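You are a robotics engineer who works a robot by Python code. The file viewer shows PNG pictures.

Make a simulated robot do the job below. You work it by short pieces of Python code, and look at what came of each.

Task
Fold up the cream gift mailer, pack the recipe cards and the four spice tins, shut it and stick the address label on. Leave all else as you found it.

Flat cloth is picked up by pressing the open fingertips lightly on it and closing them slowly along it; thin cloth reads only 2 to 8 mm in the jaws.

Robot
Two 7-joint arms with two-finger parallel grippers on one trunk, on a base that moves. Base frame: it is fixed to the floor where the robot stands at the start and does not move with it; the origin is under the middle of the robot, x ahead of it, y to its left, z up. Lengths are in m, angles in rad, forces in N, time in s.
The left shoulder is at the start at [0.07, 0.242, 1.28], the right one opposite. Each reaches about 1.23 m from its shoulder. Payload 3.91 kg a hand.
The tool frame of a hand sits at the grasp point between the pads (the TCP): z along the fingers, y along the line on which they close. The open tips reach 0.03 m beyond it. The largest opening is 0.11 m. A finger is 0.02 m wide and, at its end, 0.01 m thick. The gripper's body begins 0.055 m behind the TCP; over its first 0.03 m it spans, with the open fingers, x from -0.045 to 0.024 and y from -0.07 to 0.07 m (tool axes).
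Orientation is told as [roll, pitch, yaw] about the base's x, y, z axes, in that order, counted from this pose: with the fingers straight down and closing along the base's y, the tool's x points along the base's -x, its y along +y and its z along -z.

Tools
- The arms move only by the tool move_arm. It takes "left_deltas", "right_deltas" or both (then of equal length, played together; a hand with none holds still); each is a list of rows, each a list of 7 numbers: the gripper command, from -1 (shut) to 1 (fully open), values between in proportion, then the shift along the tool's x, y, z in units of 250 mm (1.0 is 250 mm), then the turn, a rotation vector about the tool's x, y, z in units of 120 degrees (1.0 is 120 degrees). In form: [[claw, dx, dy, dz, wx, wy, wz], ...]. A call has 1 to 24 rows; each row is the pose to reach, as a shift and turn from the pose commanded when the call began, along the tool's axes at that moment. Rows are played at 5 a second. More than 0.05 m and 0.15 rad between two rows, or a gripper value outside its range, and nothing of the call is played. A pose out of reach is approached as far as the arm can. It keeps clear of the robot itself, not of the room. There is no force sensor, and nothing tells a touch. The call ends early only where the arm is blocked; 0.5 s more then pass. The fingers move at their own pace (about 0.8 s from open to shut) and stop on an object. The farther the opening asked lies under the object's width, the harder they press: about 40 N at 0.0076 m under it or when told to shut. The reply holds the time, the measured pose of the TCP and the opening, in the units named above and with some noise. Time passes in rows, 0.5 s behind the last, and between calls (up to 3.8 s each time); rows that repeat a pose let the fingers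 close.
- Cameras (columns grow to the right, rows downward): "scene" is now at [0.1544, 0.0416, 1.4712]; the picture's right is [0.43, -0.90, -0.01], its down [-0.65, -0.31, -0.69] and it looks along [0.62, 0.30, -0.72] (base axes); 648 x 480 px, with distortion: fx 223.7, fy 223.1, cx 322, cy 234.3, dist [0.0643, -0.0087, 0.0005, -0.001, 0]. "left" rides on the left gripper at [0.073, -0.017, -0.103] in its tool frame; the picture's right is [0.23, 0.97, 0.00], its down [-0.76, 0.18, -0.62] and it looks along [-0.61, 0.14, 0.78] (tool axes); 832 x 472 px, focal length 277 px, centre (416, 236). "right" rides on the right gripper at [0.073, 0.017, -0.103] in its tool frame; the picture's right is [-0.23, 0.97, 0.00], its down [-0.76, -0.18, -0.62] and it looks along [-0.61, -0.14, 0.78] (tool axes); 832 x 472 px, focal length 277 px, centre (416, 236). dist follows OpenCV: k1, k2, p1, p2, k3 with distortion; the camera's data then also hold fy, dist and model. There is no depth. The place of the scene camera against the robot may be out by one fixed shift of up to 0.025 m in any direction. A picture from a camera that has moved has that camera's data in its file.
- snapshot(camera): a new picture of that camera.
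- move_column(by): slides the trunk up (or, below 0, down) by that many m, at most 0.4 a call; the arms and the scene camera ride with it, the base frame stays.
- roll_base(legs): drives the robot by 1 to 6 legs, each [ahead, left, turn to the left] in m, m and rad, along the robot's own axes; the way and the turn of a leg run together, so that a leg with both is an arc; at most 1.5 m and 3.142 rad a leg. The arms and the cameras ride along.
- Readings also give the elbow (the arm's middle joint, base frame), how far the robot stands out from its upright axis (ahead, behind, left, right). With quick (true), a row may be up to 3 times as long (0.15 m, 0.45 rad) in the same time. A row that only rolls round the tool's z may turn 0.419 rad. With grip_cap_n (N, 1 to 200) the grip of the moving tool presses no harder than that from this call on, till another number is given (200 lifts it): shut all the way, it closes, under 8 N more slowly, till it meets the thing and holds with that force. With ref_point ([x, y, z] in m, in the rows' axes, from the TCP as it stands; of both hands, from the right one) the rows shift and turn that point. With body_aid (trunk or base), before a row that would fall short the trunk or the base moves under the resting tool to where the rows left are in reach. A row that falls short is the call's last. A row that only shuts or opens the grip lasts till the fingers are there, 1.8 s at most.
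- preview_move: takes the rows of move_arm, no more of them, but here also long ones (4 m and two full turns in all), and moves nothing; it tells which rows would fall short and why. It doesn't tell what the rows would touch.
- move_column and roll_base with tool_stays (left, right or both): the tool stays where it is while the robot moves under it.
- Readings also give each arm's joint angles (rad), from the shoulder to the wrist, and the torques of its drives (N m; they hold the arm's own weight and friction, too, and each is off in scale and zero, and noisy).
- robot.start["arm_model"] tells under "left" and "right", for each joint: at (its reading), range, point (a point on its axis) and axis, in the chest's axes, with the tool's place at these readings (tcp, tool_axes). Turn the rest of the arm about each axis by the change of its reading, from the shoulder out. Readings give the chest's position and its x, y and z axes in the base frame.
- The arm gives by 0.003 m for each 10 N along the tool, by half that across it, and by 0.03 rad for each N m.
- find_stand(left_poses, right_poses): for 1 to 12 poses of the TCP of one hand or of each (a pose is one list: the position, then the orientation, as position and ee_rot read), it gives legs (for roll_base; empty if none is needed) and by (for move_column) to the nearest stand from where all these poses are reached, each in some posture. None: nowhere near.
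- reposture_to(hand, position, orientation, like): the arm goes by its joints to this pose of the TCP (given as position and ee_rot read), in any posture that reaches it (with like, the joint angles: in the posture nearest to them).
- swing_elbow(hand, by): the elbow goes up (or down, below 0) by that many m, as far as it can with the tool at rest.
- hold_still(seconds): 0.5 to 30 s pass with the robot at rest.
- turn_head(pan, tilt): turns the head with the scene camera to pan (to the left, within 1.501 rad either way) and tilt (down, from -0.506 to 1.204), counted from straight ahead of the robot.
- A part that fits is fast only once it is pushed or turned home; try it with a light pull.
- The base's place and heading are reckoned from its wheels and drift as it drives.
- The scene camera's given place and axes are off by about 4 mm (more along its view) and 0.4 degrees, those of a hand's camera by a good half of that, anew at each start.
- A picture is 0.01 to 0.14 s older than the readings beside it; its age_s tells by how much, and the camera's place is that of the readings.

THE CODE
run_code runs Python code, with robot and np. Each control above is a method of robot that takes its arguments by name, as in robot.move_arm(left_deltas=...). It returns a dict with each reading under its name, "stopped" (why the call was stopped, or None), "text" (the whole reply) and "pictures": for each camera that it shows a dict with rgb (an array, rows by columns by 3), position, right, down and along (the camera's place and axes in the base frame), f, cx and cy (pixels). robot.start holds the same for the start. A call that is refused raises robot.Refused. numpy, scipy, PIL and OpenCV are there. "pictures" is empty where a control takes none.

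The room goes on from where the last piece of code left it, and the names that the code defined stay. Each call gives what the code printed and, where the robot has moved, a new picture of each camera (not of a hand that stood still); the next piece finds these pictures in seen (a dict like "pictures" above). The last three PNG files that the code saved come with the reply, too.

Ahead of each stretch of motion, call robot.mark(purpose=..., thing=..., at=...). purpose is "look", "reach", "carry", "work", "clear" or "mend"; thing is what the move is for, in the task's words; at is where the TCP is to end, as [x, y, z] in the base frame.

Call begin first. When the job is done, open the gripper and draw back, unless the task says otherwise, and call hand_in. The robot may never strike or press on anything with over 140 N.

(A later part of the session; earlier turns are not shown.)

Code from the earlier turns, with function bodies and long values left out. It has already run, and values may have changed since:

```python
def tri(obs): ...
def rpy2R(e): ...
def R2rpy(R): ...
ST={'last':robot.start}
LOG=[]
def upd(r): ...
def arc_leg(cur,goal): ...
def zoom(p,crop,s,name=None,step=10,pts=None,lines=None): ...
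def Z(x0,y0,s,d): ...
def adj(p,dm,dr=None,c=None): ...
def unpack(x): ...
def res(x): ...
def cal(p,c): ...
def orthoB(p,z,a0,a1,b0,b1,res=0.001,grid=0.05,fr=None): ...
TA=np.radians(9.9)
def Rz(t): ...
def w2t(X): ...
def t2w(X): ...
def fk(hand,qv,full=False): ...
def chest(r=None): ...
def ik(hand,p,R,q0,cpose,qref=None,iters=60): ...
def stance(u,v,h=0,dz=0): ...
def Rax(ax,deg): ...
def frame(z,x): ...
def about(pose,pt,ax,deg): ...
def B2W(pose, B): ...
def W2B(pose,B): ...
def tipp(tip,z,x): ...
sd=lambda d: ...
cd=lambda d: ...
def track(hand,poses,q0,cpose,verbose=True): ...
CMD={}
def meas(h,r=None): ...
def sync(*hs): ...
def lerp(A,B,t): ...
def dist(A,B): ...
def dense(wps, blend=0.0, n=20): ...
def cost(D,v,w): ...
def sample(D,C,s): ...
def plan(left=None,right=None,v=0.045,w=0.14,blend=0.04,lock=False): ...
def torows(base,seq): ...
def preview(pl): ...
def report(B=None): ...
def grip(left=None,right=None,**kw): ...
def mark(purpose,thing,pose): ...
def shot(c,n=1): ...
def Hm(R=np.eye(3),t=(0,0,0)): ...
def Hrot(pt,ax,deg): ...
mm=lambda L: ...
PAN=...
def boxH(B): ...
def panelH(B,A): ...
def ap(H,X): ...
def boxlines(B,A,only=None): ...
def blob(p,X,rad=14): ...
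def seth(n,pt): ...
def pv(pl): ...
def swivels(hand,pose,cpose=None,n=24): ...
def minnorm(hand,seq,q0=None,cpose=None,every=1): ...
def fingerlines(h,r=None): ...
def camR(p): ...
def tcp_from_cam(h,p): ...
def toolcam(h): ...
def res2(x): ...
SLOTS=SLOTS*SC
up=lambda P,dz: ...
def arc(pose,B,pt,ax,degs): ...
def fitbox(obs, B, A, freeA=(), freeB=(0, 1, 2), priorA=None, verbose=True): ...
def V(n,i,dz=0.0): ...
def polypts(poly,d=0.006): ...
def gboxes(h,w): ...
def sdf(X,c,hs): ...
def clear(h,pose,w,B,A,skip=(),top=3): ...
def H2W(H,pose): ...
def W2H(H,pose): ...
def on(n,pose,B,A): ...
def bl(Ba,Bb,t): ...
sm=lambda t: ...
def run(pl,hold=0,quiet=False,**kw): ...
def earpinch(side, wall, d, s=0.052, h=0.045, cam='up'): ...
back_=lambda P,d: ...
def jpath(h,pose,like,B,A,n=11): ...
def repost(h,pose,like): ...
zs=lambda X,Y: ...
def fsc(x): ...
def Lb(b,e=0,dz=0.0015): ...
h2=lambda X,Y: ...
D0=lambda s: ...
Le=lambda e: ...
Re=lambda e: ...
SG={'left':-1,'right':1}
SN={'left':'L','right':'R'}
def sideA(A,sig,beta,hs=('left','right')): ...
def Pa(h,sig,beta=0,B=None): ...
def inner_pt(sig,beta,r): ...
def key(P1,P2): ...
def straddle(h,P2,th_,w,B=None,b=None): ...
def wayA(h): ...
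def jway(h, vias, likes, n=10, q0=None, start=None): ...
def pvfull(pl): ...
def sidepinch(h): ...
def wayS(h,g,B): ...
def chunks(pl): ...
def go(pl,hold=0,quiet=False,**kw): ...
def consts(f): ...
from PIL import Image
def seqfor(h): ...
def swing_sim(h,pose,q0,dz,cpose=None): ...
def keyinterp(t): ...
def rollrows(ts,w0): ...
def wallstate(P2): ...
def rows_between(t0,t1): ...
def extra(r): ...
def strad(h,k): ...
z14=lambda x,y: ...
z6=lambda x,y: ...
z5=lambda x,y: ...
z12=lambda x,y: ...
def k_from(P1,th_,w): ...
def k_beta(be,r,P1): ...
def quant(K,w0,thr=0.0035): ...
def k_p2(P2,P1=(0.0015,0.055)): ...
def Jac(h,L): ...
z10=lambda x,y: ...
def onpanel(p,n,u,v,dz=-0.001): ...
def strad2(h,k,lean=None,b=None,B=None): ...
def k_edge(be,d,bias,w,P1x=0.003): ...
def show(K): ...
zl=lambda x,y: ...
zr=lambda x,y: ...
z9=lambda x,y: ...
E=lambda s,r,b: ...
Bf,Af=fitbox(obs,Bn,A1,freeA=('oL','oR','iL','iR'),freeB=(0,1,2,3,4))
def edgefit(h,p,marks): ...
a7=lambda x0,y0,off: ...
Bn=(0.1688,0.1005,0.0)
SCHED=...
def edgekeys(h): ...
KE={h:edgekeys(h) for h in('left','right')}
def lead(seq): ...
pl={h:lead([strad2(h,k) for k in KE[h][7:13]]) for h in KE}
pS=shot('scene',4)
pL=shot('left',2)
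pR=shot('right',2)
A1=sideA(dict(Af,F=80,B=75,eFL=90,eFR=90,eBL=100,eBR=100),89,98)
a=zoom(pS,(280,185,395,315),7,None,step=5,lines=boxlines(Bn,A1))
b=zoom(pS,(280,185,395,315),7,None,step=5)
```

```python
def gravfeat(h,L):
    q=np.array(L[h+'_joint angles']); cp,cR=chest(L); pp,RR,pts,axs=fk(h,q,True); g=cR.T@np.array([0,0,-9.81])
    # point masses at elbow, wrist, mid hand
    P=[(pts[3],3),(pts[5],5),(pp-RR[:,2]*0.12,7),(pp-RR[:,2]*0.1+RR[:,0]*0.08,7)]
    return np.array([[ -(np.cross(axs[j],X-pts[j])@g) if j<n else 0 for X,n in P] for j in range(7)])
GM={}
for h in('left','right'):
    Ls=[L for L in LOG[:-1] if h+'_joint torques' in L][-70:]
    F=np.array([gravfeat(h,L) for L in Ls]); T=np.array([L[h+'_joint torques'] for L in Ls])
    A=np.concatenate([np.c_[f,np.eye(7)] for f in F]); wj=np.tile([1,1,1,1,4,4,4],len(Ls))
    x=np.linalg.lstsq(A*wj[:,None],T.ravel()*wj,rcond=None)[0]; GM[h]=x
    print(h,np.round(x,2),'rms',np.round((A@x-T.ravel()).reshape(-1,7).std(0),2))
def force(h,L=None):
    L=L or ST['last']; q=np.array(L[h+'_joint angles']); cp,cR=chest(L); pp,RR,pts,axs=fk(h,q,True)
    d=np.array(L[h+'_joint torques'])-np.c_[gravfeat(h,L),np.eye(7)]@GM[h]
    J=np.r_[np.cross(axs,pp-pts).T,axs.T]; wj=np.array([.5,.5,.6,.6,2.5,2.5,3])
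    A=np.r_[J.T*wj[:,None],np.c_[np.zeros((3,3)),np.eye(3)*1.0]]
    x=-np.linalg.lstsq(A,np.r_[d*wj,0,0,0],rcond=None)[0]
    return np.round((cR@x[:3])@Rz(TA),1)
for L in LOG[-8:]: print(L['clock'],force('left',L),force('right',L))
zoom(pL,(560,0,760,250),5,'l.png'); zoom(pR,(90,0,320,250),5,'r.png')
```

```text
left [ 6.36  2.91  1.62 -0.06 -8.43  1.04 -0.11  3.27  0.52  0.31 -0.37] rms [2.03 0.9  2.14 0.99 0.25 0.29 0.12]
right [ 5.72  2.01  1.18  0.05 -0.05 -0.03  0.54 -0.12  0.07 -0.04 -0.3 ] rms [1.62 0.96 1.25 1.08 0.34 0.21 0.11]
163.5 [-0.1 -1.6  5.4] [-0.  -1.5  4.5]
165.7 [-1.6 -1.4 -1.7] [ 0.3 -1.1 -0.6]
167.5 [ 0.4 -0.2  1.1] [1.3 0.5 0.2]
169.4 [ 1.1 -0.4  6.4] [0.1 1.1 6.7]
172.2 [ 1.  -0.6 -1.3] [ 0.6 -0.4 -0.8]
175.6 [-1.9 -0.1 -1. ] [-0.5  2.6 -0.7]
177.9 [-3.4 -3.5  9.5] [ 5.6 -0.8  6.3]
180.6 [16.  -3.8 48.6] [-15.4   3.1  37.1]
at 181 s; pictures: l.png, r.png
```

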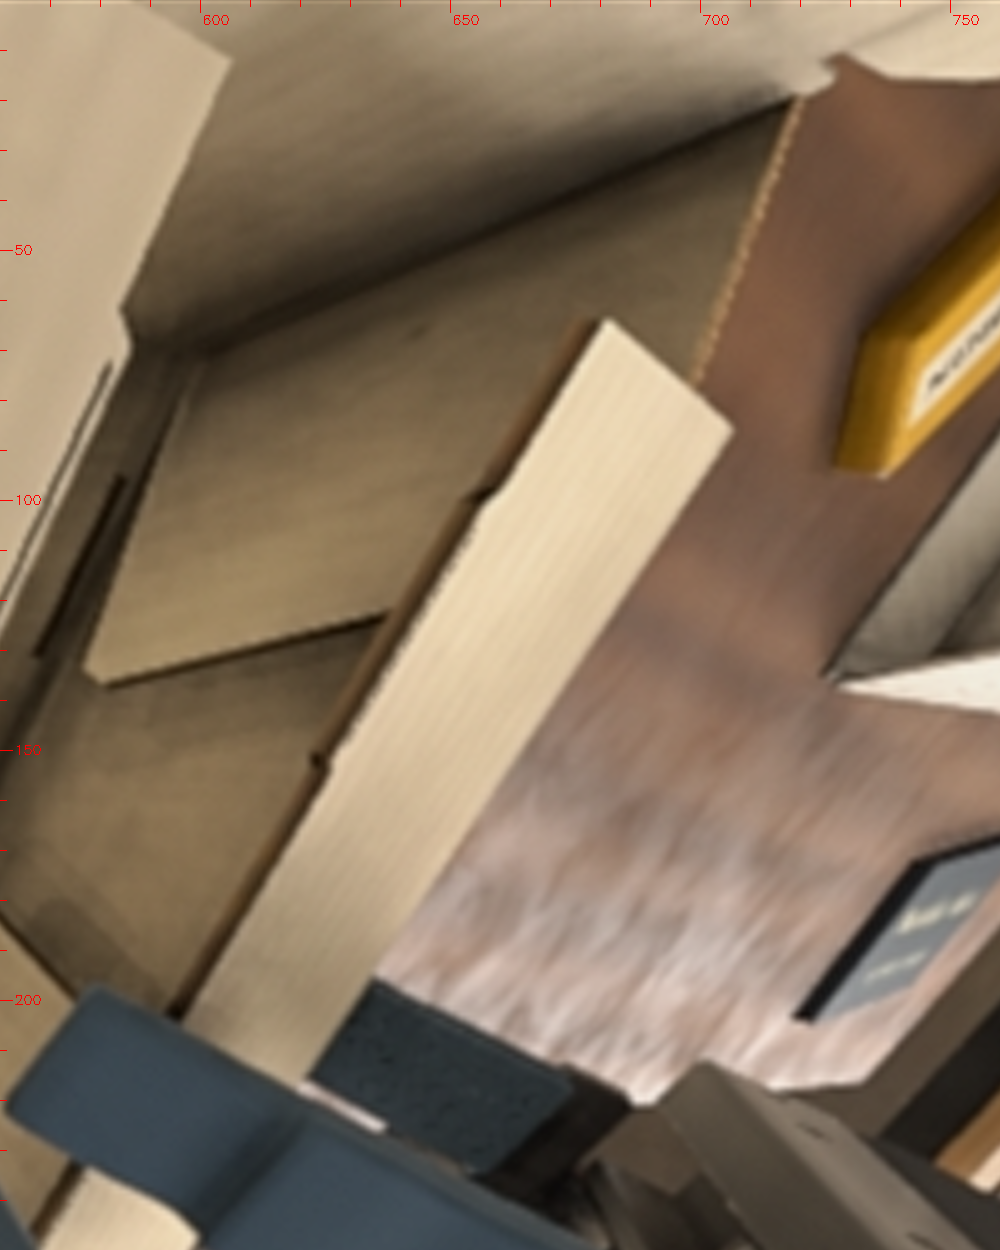

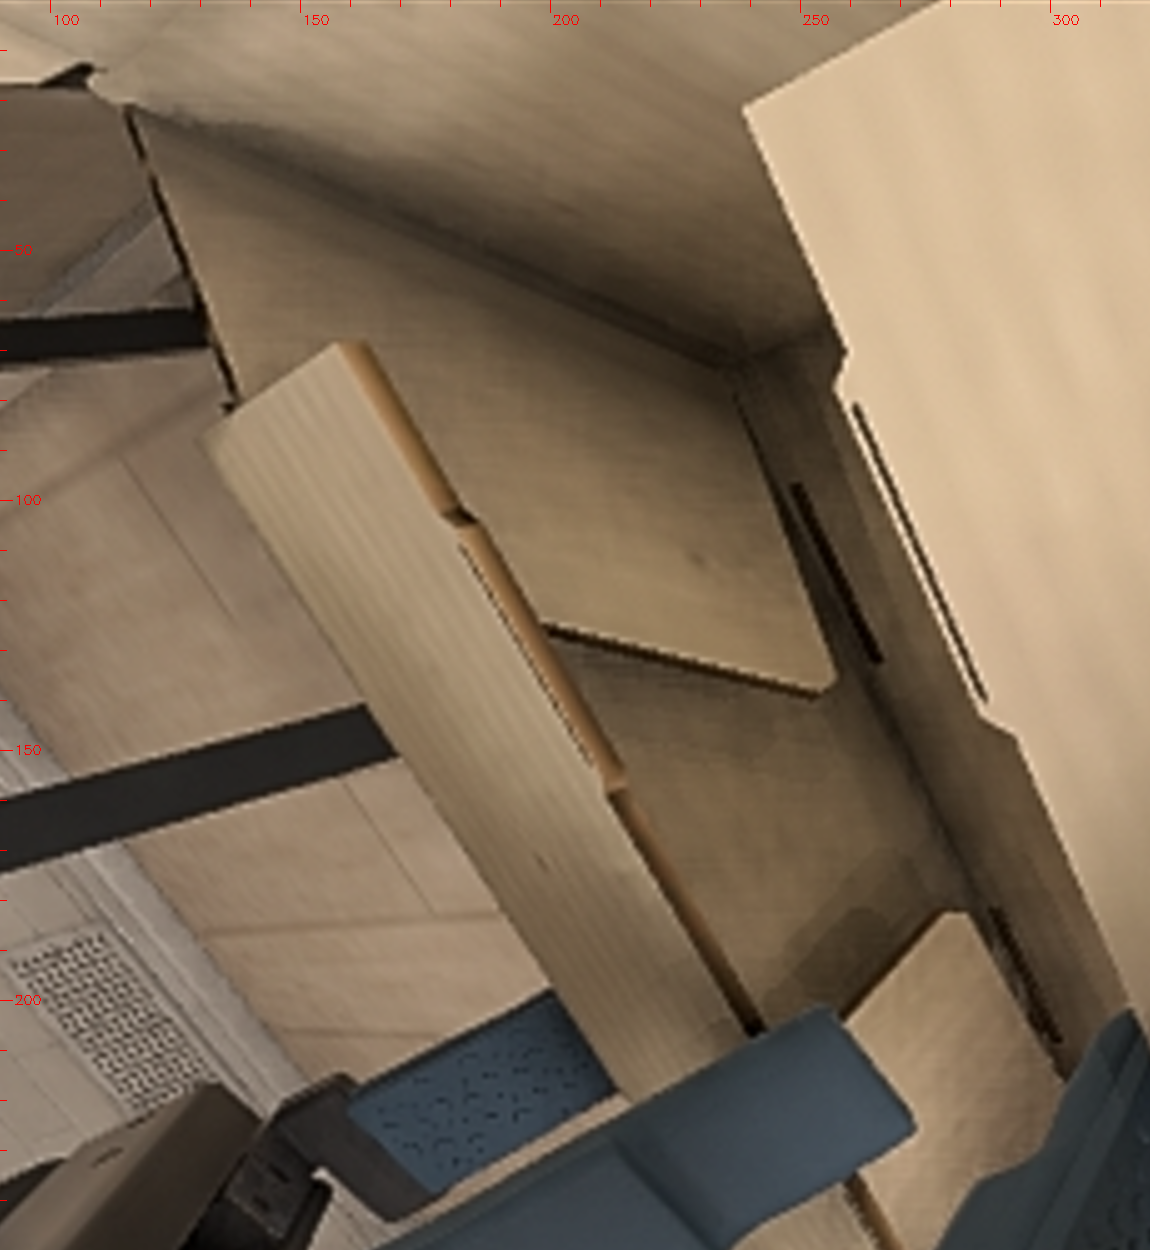

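```python
zl=lambda x,y:(560+x/5,y/5); zr=lambda x,y:(90+x/5,y/5)
sl=lambda i,e:SLOTS[i]+[0,e*0.0165,0.0011]
obs=[(pL,'iR',V('iR',2,-0.001),*zl(605,320)),(pL,'iR',V('iR',3,-0.001),*zl(733,430),3),(pL,'eBR',V('eBR',5,0.001),*zl(795,97),2),(pL,'eBR',V('eBR',1,0.001),*zl(83,668)),(pL,'eBR',V('eBR',2,0.001),*zl(107,686)),
(pL,'base',sl(3,1),*zl(122,478)),(pL,'base',sl(3,-1),*zl(38,655)),(pL,'base',sl(2,1),544.5,180.5),(pL,'eFR',V('eFR',1,0.001),550,182),(pL,'eFR',V('eFR',2,0.001),556,180.3),
(pR,'iL',V('iL',2,-0.001),*zr(340,342)),(pR,'iL',V('iL',3,-0.001),*zr(200,440),3),(pR,'eBL',V('eBL',5,0.001),*zr(132,107),2),(pR,'eBL',V('eBL',1,0.001),*zr(837,680)),(pR,'eBL',V('eBL',2,0.001),*zr(820,692)),
(pR,'base',sl(1,1),*zr(797,485)),(pR,'base',sl(1,-1),*zr(878,660)),(pR,'base',sl(0,1),*zr(995,908)),(pR,'base',sl(0,-1),*zr(1058,1040)),(pR,'eFL',V('eFL',1,0.001),*zr(970,912)),(pR,'eFL',V('eFL',2,0.001),*zr(945,912)),
(pL,'iL',V('iL',2,-0.001),*zl(231,62)),(pR,'iR',V('iR',2,-0.001),*zr(743,107)),
(pS,'F',np.array([0.05,-0.1614,0]),345,298.6,np.array([50,0.5]))]
A0=sideA(dict(Af,F=75,B=60,eFL=100,eFR=100,eBL=100,eBR=100),90,82)
Bf,Af=fitbox(obs,Bn,A0,freeA=('F','B','oL','oR','iL','iR','eFL','eFR','eBL','eBR'),freeB=(0,1,2,3))
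Hs=panelH(Bf,Af)
for e in('eBL','eBR','eFL','eFR'):
    i='i'+e[2]; X=ap(np.linalg.inv(Hs[i]),ap(Hs[e],PAN[e][3][3:6])); Y=ap(np.linalg.inv(Hs['base']),ap(Hs[e],PAN[e][3][3:6]))
    print(e,'in inner wall frame',np.round(X*1000,1).tolist(),'box',np.round(Y*1000,1).tolist())
for h,p in(('left',pL),('right',pR)):
    T=tcp_from_cam(h,p); print(h,clear(h,T,0.101,Bf,Af,top=6))
```

```text
B [ 0.1716  0.1027 -0.5026 -0.0005  0.      0.    ] A {'F': 71.2, 'B': 61.3, 'eFR': 112.2, 'eFL': 112.4, 'eBR': 119.8, 'eBL': 119.8, 'lid': -3.0, 'oL': 93.7, 'sL': 41.0, 'iL': 36.8, 'oR': 94.2, 'sR': 41.0, 'iR': 36.2} res [-1.2  1.  -1.2  1.3 -0.2 -0.   0.6  1.  -1.3 -0.4  0.1  0.3  0.   0.1 -0.4 -0.3  1.1 -1.1 -1.3  0.5 -1.3 -1.2 -0.2  0.9 -1.4 -1.7 -0.1  0.3  0.5  0.1 -0.3 -0.6  0.3  0.2  0.2  0.1  0.2  0.5 -0.9
  0.4  0.6  0.4 -0.9  2.  -0.9 -2.2  0.2 -0.5]
eBL in inner wall frame [[-245.1, 52.9, 4.4], [-232.9, 77.9, 2.1], [-204.9, 118.7, 16.6]] box [[-86.7, 52.9, 86.6], [-99.2, 77.9, 87.0], [-124.7, 118.7, 68.6]]
eBR in inner wall frame [[244.5, 52.9, 4.3], [232.2, 77.9, 2.0], [204.2, 118.7, 16.4]] box [[86.7, 52.9, 86.6], [99.2, 77.9, 87.0], [124.7, 118.7, 68.6]]
eFL in inner wall frame [[-235.6, -34.3, 7.8], [-226.8, -60.2, 2.2], [-205.7, -106.4, 11.2]] box [[-95.6, -34.3, 81.8], [-105.1, -60.2, 86.1], [-124.7, -106.4, 74.0]]
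eFR in inner wall frame [[234.7, -34.2, 7.6], [226.0, -60.1, 2.0], [205.0, -106.4, 11.0]] box [[95.8, -34.2, 81.9], [105.3, -60.1, 86.1], [124.7, -106.4, 74.0]]
left [(-5, 'iL', 'tip+'), (4, 'oL', 'tip-'), (22, 'sL', 'fin-'), (28, 'eFL', 'tip-'), (40, 'base', 'tip-'), (40, 'table', 'tip-')]
right [(-1, 'iR', 'tip-'), (1, 'oR', 'tip+'), (18, 'sR', 'fin+'), (25, 'eFR', 'tip+'), (39, 'base', 'tip+'), (40, 'table', 'tip+')]
at 181 s; pictures: none, as the robot has not moved
```

```python
pl={h:[strad2(h,k) for k in KE[h][6:12][::-1]] for h in KE}
mark('mend','inner side walls of the gift mailer',pl['right'][-1])
r=go(pl)
print(force('left'),force('right'))
pS=shot('scene',4); pL=shot('left',2); pR=shot('right',2)
A1=sideA(dict(Af,F=71,B=55,eFL=95,eFR=95,eBL=105,eBR=105),88,56)
a=zoom(pS,(280,185,395,315),7,None,step=5,lines=boxlines(Bf,A1)); b=zoom(pS,(280,185,395,315),7,None,step=5)
Image.fromarray(np.hstack([a,b])).save('s.png')
```

```text
left tcp(table) [0.0506 0.0873 0.9077] err mm [-4.9  2.   1.2] deg [-0.2  2.2  0.2] grip 0.1101 q [ 1.16  0.84 -1.7   1.94 -1.72  0.51  1.05] tau [40.08, -3.63, 28.43, 18.42, 1.74, -2.32, -0.24] elbow [-0.51 -0.16  1.2 ]
right tcp(table) [0.2881 0.0826 0.9056] err mm [ 5.5 -2.7 -0.6] deg [-0.2 -2.   0.3] grip 0.1104 q [ 0.91  1.02 -1.39  1.95 -1.54  0.66  0.72] tau [33.05, 3.29, 18.03, 13.48, 2.08, -2.23, -0.38] elbow [ 0.79 -0.26  1.18]
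clock 182.4 chest z 1.3604
[-17.2  -0.8  -5.1] [16.6 -0.9 -1.3]
at 182 s; pictures: scene, right, left, s.png
```

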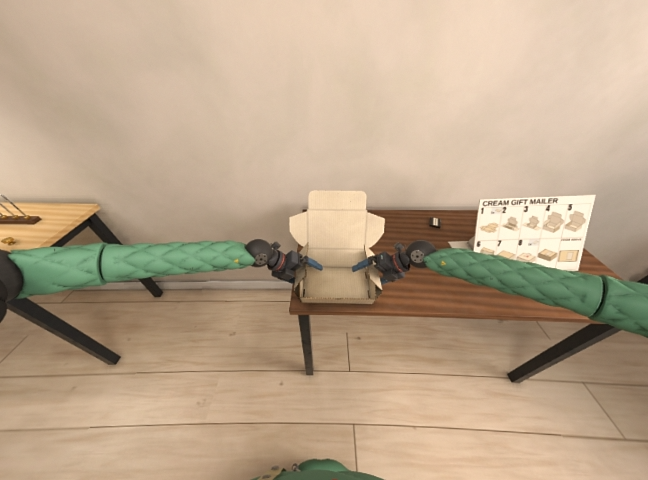

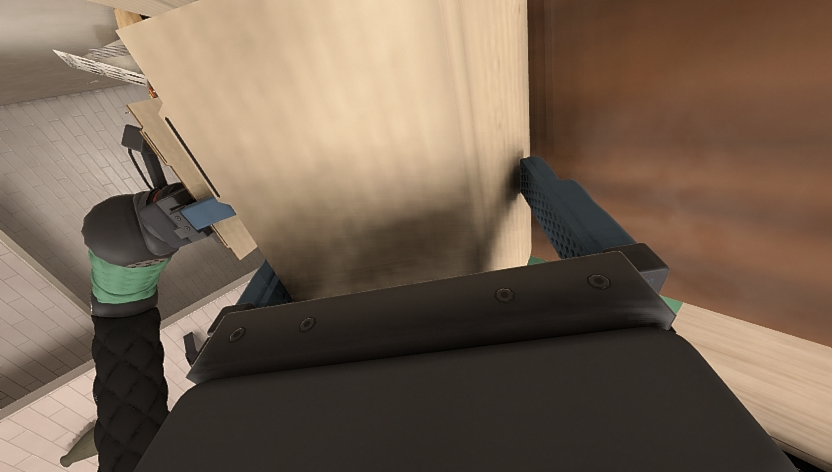

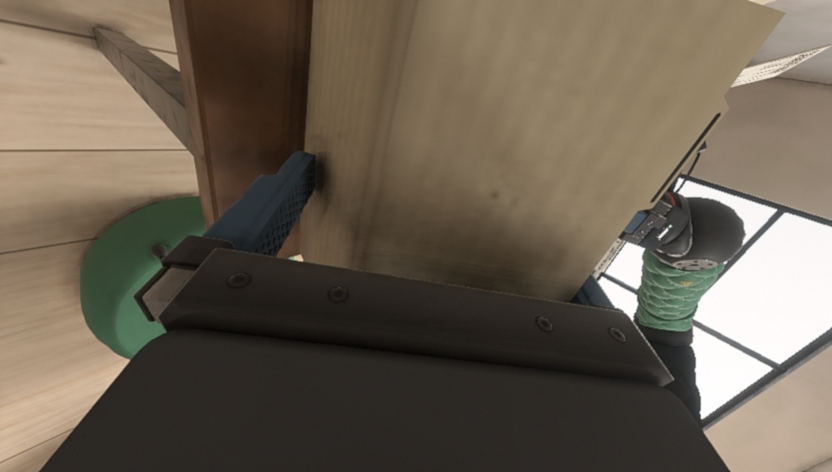

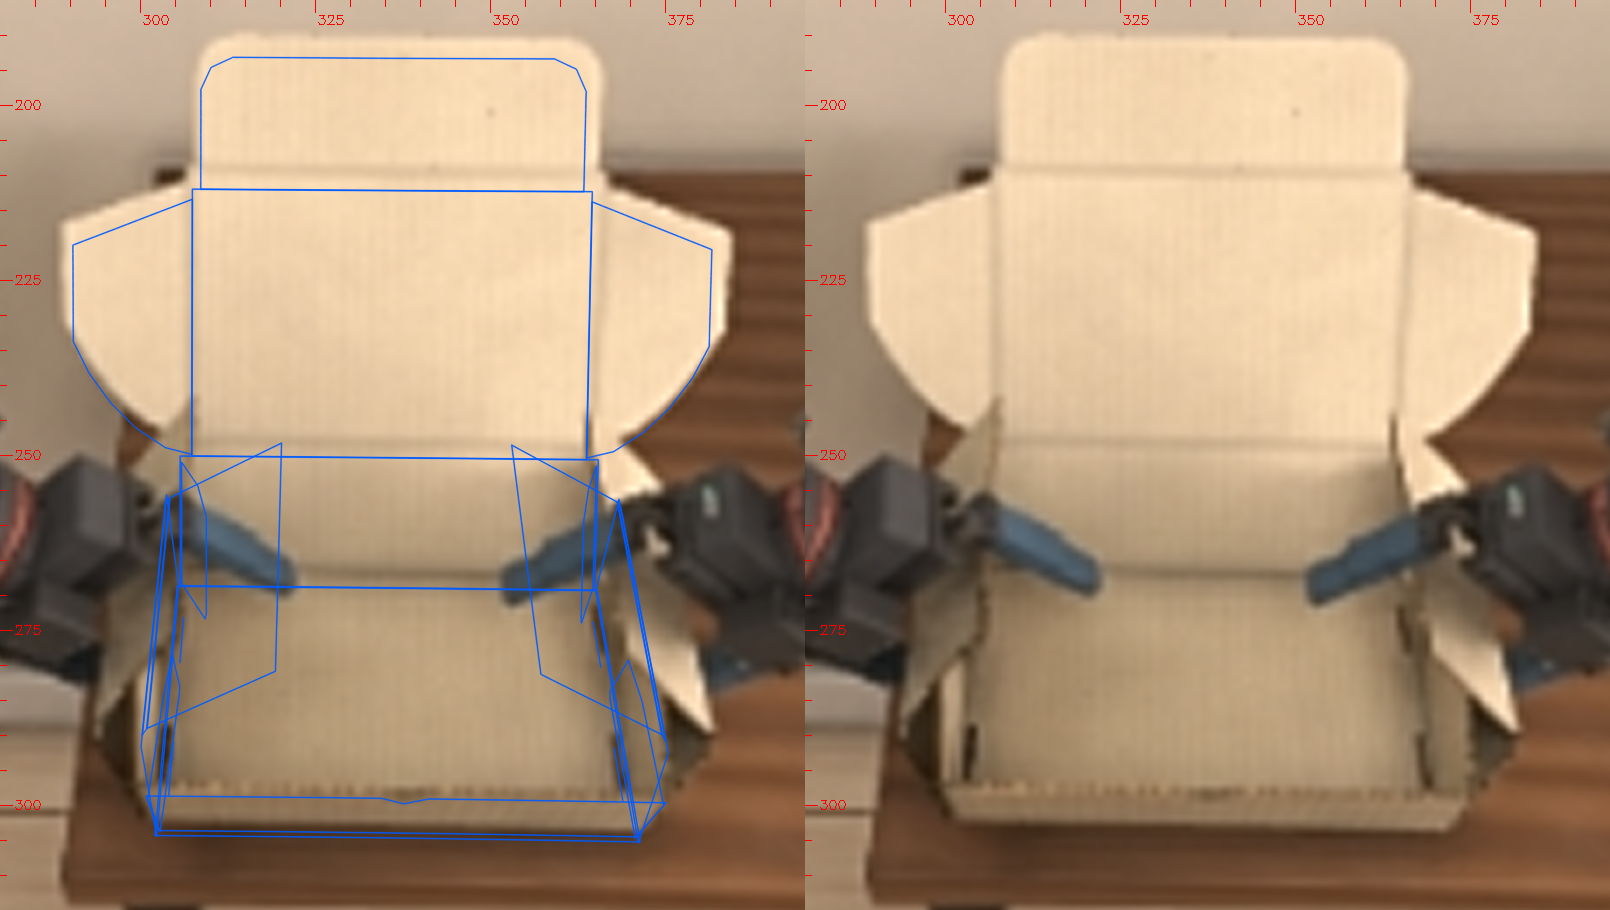

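```python
zoom(pS,(280,225,395,315),12,'s.png',step=5)
zoom(pL,(560,0,832,310),4,'l.png'); zoom(pR,(60,0,332,310),4,'r.png')
```

```text
at 182 s; pictures: s.png, l.png, r.png
```

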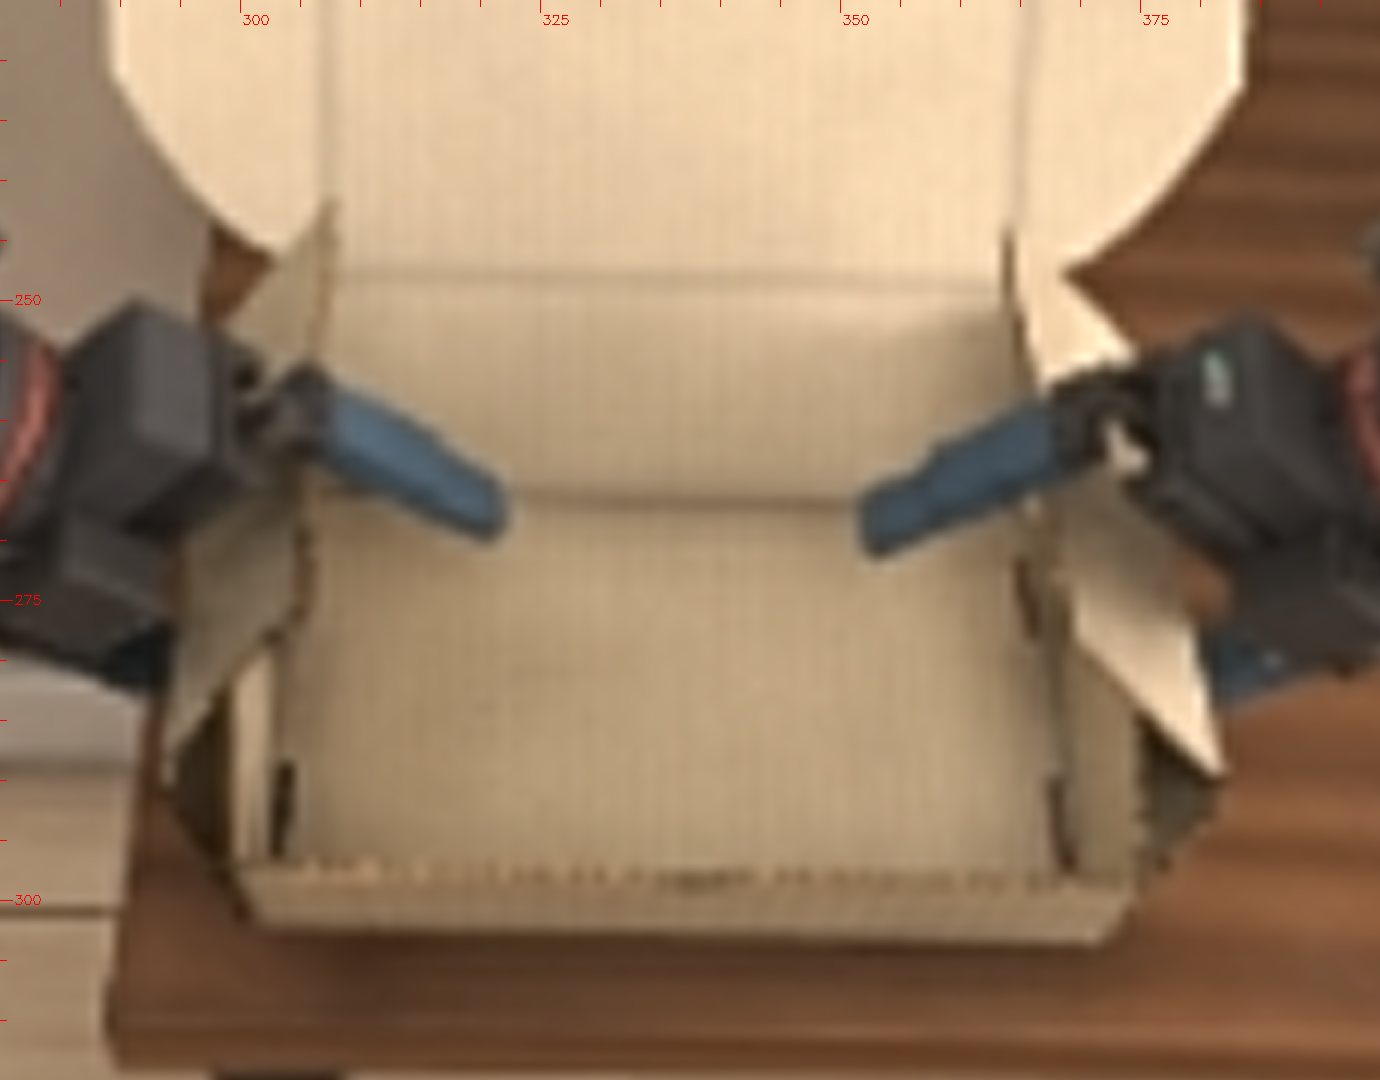

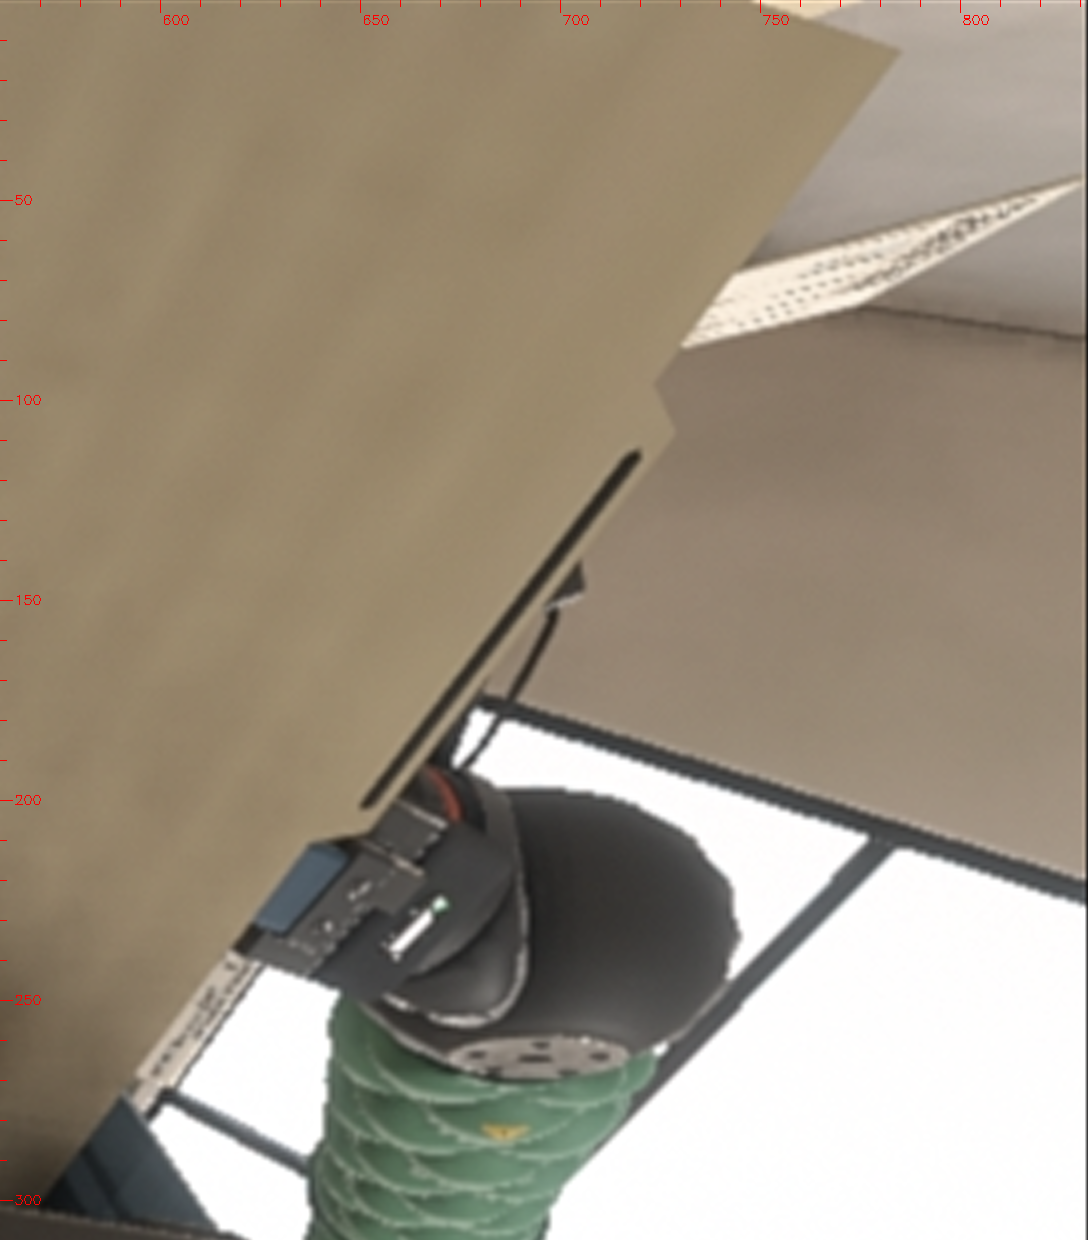

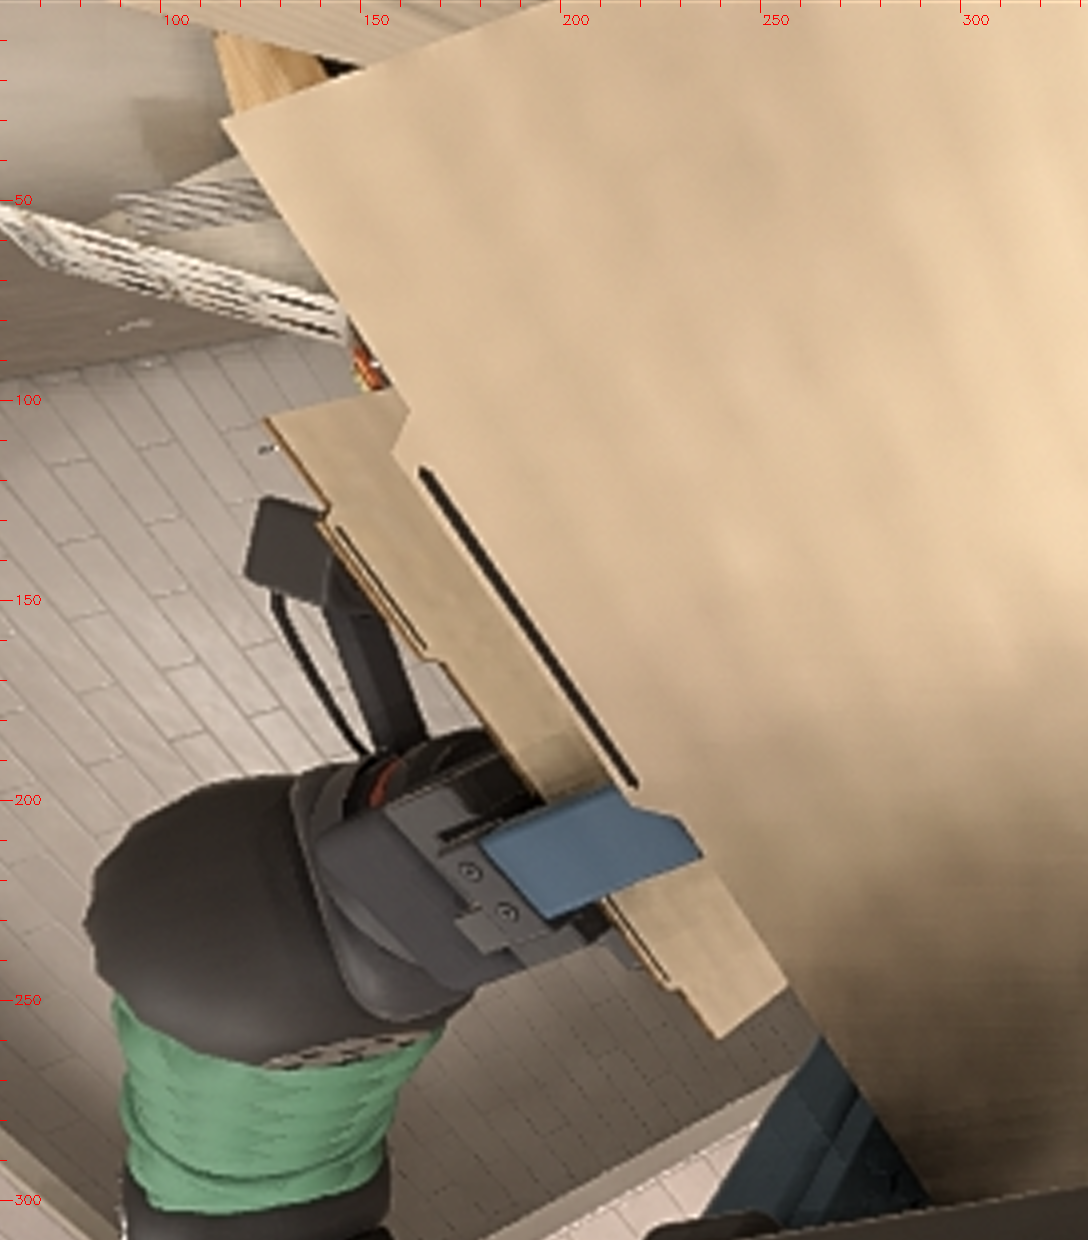

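```python
zl=lambda x,y:(560+x/4,y/4); zr=lambda x,y:(60+x/4,y/4); z12b=lambda x,y:(280+x/12,225+y/12)
obs=[(pL,'iL',E(-1,0.2937,0.0753),*zl(902,50),1.5),(pL,'iL',E(-1,0.2937,0.0591),*zl(655,383),1.5),(pL,'iL',E(-1,0.2937,0.0269),*zl(313,843),1.5),
(pR,'iR',E(1,0.2937,0.0753),*zr(220,120),1.5),(pR,'iR',E(1,0.2937,0.0591),*zr(409,411),1.5),(pR,'iR',E(1,0.2937,0.0269),*zr(680,818),1.5),
(pR,'iL',np.array([-0.2937,0.0753,0]),*zr(266,418)),(pR,'iL',np.array([-0.2937,-0.0753,0]),*zr(720,1038)),
(pS,'oL',V('oL',1),*z12b(163,778)),(pS,'oR',V('oR',1),*z12b(1226,777)),(pS,'F',V('F',0),*z12b(258,928)),(pS,'F',V('F',1),*z12b(1103,943)),
(pS,'F',np.array([0.04,-0.1614,0]),*z12b(830,880),np.array([50,1])),(pS,'base',SLOTS[0],*z12b(283,810)),(pS,'base',SLOTS[2],*z12b(1062,825)),(pS,'base',SLOTS[3],*z12b(1026,598)),
(pS,'base',np.array([0,0.0812,0.001]),*z12b(680,503),np.array([50,1])),(pS,'lid',np.array([0,0.1614,0.001]),*z12b(680,280),np.array([50,1])),
(pL,'oL',np.array([-0.1267,0.0,-0.001]),308.5,100,np.array([2,60])),(pR,'oR',np.array([0.1267,0.0,-0.001]),528.5,100,np.array([2,60]))]
A0=sideA(dict(Af,F=71,B=55,eFL=85,eFR=85,eBL=80,eBR=80),70,56)
Bf,Af=fitbox(obs,(0.171,0.102,0,0.015,0,0),A0,freeA=('F','B','oL','oR','iL','iR'),freeB=(0,1,2,3,4,5))
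zoom(pS,(270,185,410,320),8,'s.png',lines=boxlines(Bf,Af))
for h,p in(('left',pL),('right',pR)):
    T=tcp_from_cam(h,p); print(h,clear(h,T,0.11,Bf,Af,top=6))
    Hs=panelH(Bf,Af); X=(ap(Hs['i'+SN[h]],E(SG[h],0.2937,-0.012))-T[0])@T[1]; print(' edge in tool',np.round(X*1000,1))
```

```text
B [ 0.1709  0.1011 -0.6616  0.0188  1.836   0.3115] A {'F': 70.0, 'B': 62.8, 'eFR': 85.0, 'eFL': 85.0, 'eBR': 80.0, 'eBL': 80.0, 'lid': -3.0, 'oL': 73.3, 'sL': 28.0, 'iL': 20.0, 'oR': 73.4, 'sR': 28.0, 'iR': 29.4} res [-0.2 -0.  -0.3 -1.  -1.5 -0.6 -0.1  0.6 -0.2 -0.7  0.3  0.  -2.4  1.9 -1.4  1.9 -0.4  0.3  0.3  2.   0.6 -0.8 -0.7 -0.7  0.   0.   0.3 -0.2  0.2 -0.3  0.2 -0.4 -0.  -0.7 -0.  -0.  -0.4  0.5  0.3
  0.6]
left [(-3, 'iL', 'fin+'), (2, 'oL', 'tip-'), (6, 'eFL', 'tip-'), (23, 'eBL', 'tip-'), (24, 'base', 'tip-'), (28, 'sL', 'fin-')]
 edge in tool [  5.   56.5 -37.5]
right [(-1, 'iR', 'fin-'), (1, 'oR', 'tip+'), (4, 'eFR', 'tip+'), (17, 'eBR', 'tip+'), (25, 'base', 'tip+'), (25, 'sR', 'fin+')]
 edge in tool [  0.2 -54.5 -27.5]
at 182 s; pictures: s.png
```

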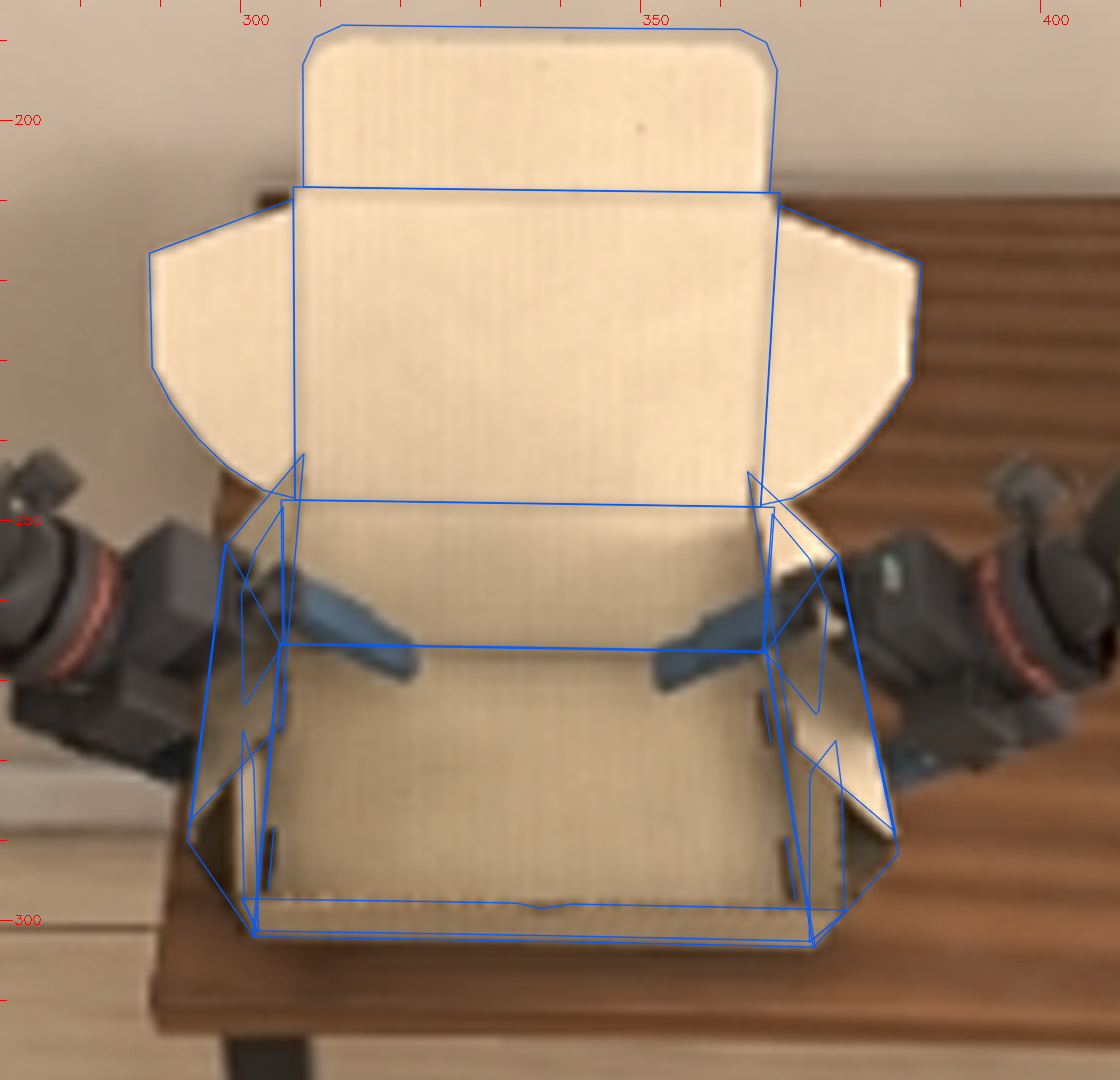

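```python
k0=KE['left'][6]; e0=np.array([-sd(k0[1]),cd(k0[1])]); P10=np.array(k0[0])-e0*0.11; print(P10,k0[1])
K8=[k_from(P10+[0.001,-0.008],k0[1],0.11),k_from(P10+[0.003,-0.016],k0[1],0.11),k_from((0.012,0.028),41.5,0.11),k_from((0.021,0.031),38,0.11),k_from((0.034,0.038),33,0.11),
    k_from((0.054,0.050),27,0.11),k_from((0.082,0.061),21,0.11),k_from((0.106,0.066),17,0.11),k_from((0.116,0.068),16,0.11)]
Bn=(0.1700,0.1005,0.0)
pl={h:[strad2(h,k) for k in K8] for h in('left','right')}
mark('mend','gift mailer',pl['right'][-1])
r=go(pl)
print(force('left'),force('right'))
pS=shot('scene',4); pL=shot('left',2); pR=shot('right',2)
A1=sideA(dict(Af,F=70,B=60,eFL=78,eFR=78,eBL=72,eBR=72),52,38)
zoom(pS,(265,185,415,320),8,'s.png',lines=boxlines(Bn,A1))
```

```text
[0.003  0.0453] 42.63221341749376
left tcp(table) [-0.0874  0.0838  0.9302] err mm [-2.3 -1.5  0.5] deg [ 0.2 -0.1  0. ] grip 0.11 q [ 0.63  1.03 -1.11  1.84 -0.68  0.64 -0.08] tau [30.42, 27.62, 22.66, 14.47, 1.38, 0.22, -0.3] elbow [-0.58 -0.32  1.12]
right tcp(table) [0.4246 0.085  0.9275] err mm [-1.5 -0.3 -2.1] deg [-0.  -0.1  0. ] grip 0.1094 q [ 0.49  1.13 -0.94  1.76 -0.59  0.83 -0.19] tau [25.17, 31.29, 17.61, 6.83, 0.84, 0.03, -0.24] elbow [ 0.83 -0.37  1.14]
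clock 184.7 chest z 1.3607
[ 0.2 -1.  -1.9] [-1.8  1.7 -0.9]
at 185 s; pictures: scene, right, left, s.png
```

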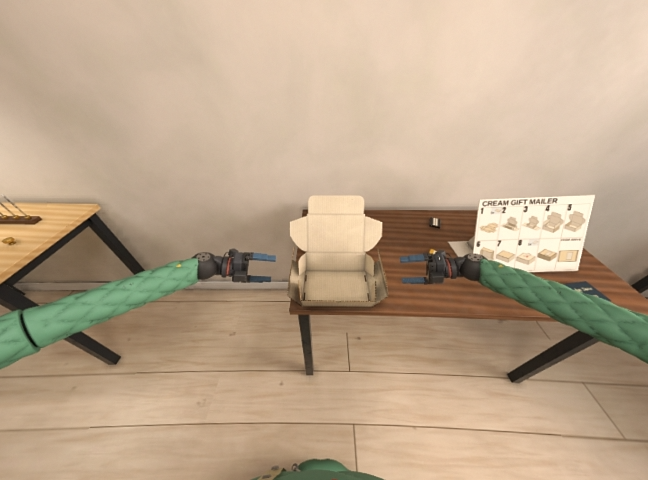

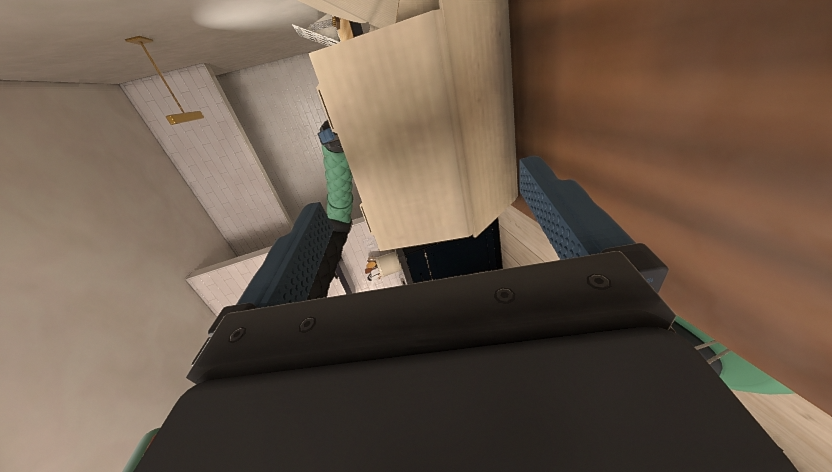

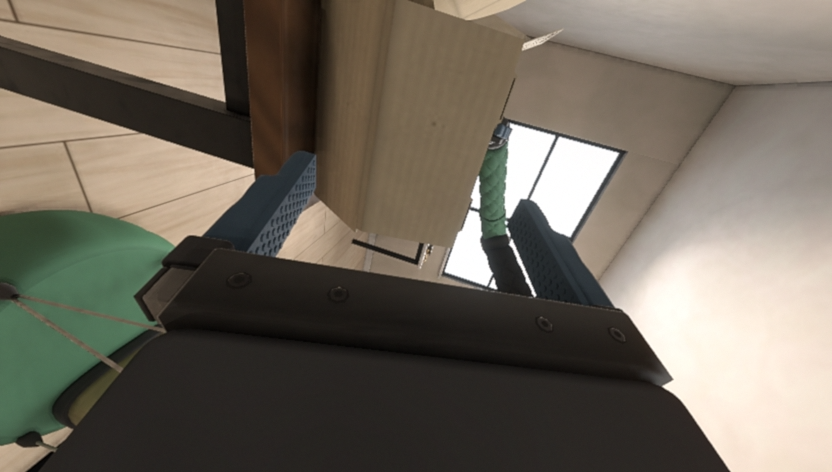

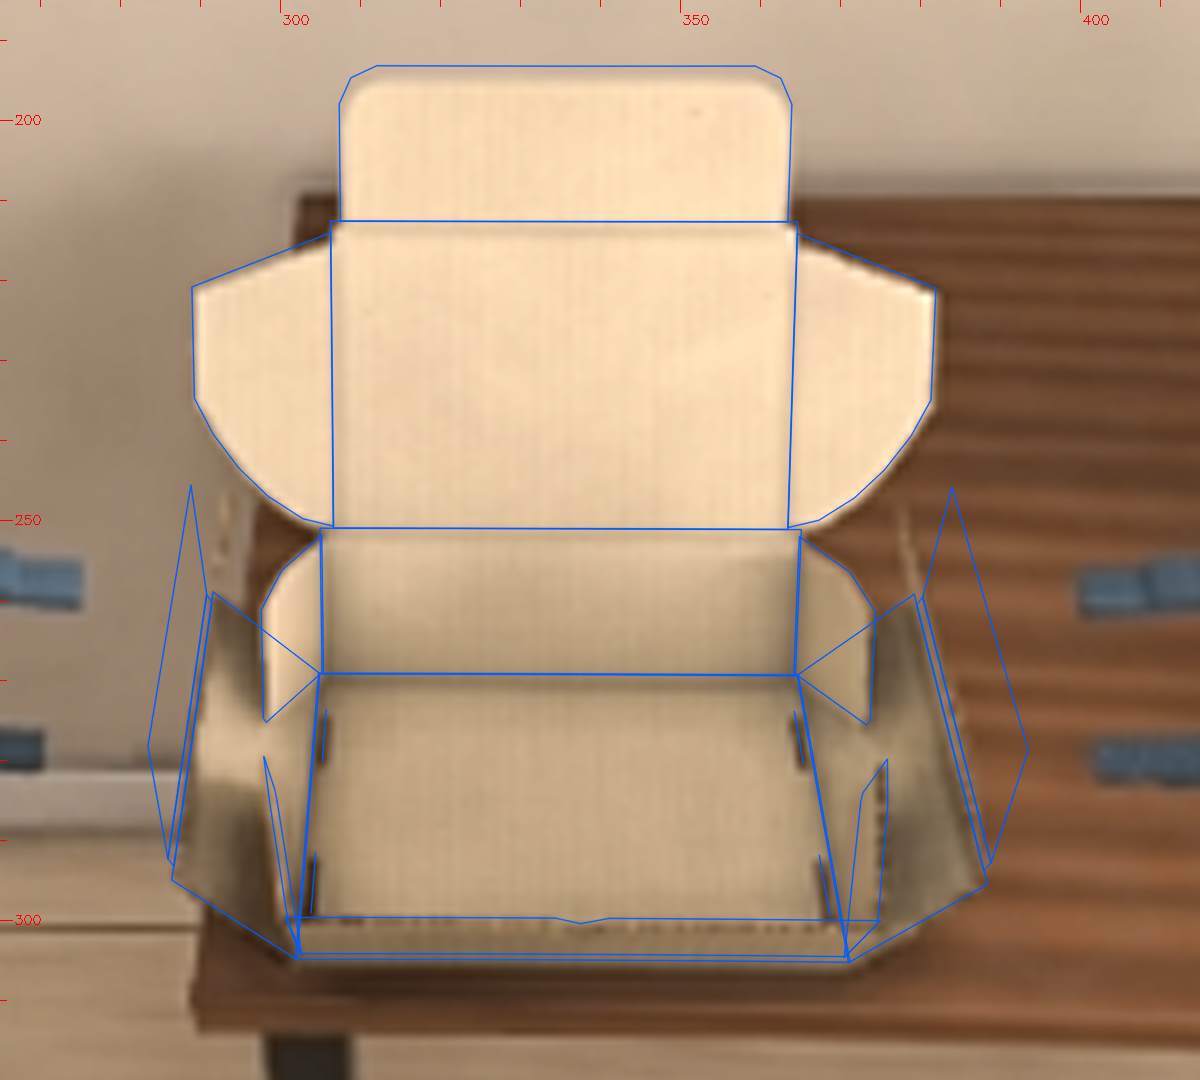

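```python
zoom(pS,(280,235,395,315),12,'s.png',step=5)
zoom(pL,(290,0,570,270),4,'l.png'); zoom(pR,(280,0,560,270),4,'r.png')
```

```text
at 185 s; pictures: s.png, l.png, r.png
```

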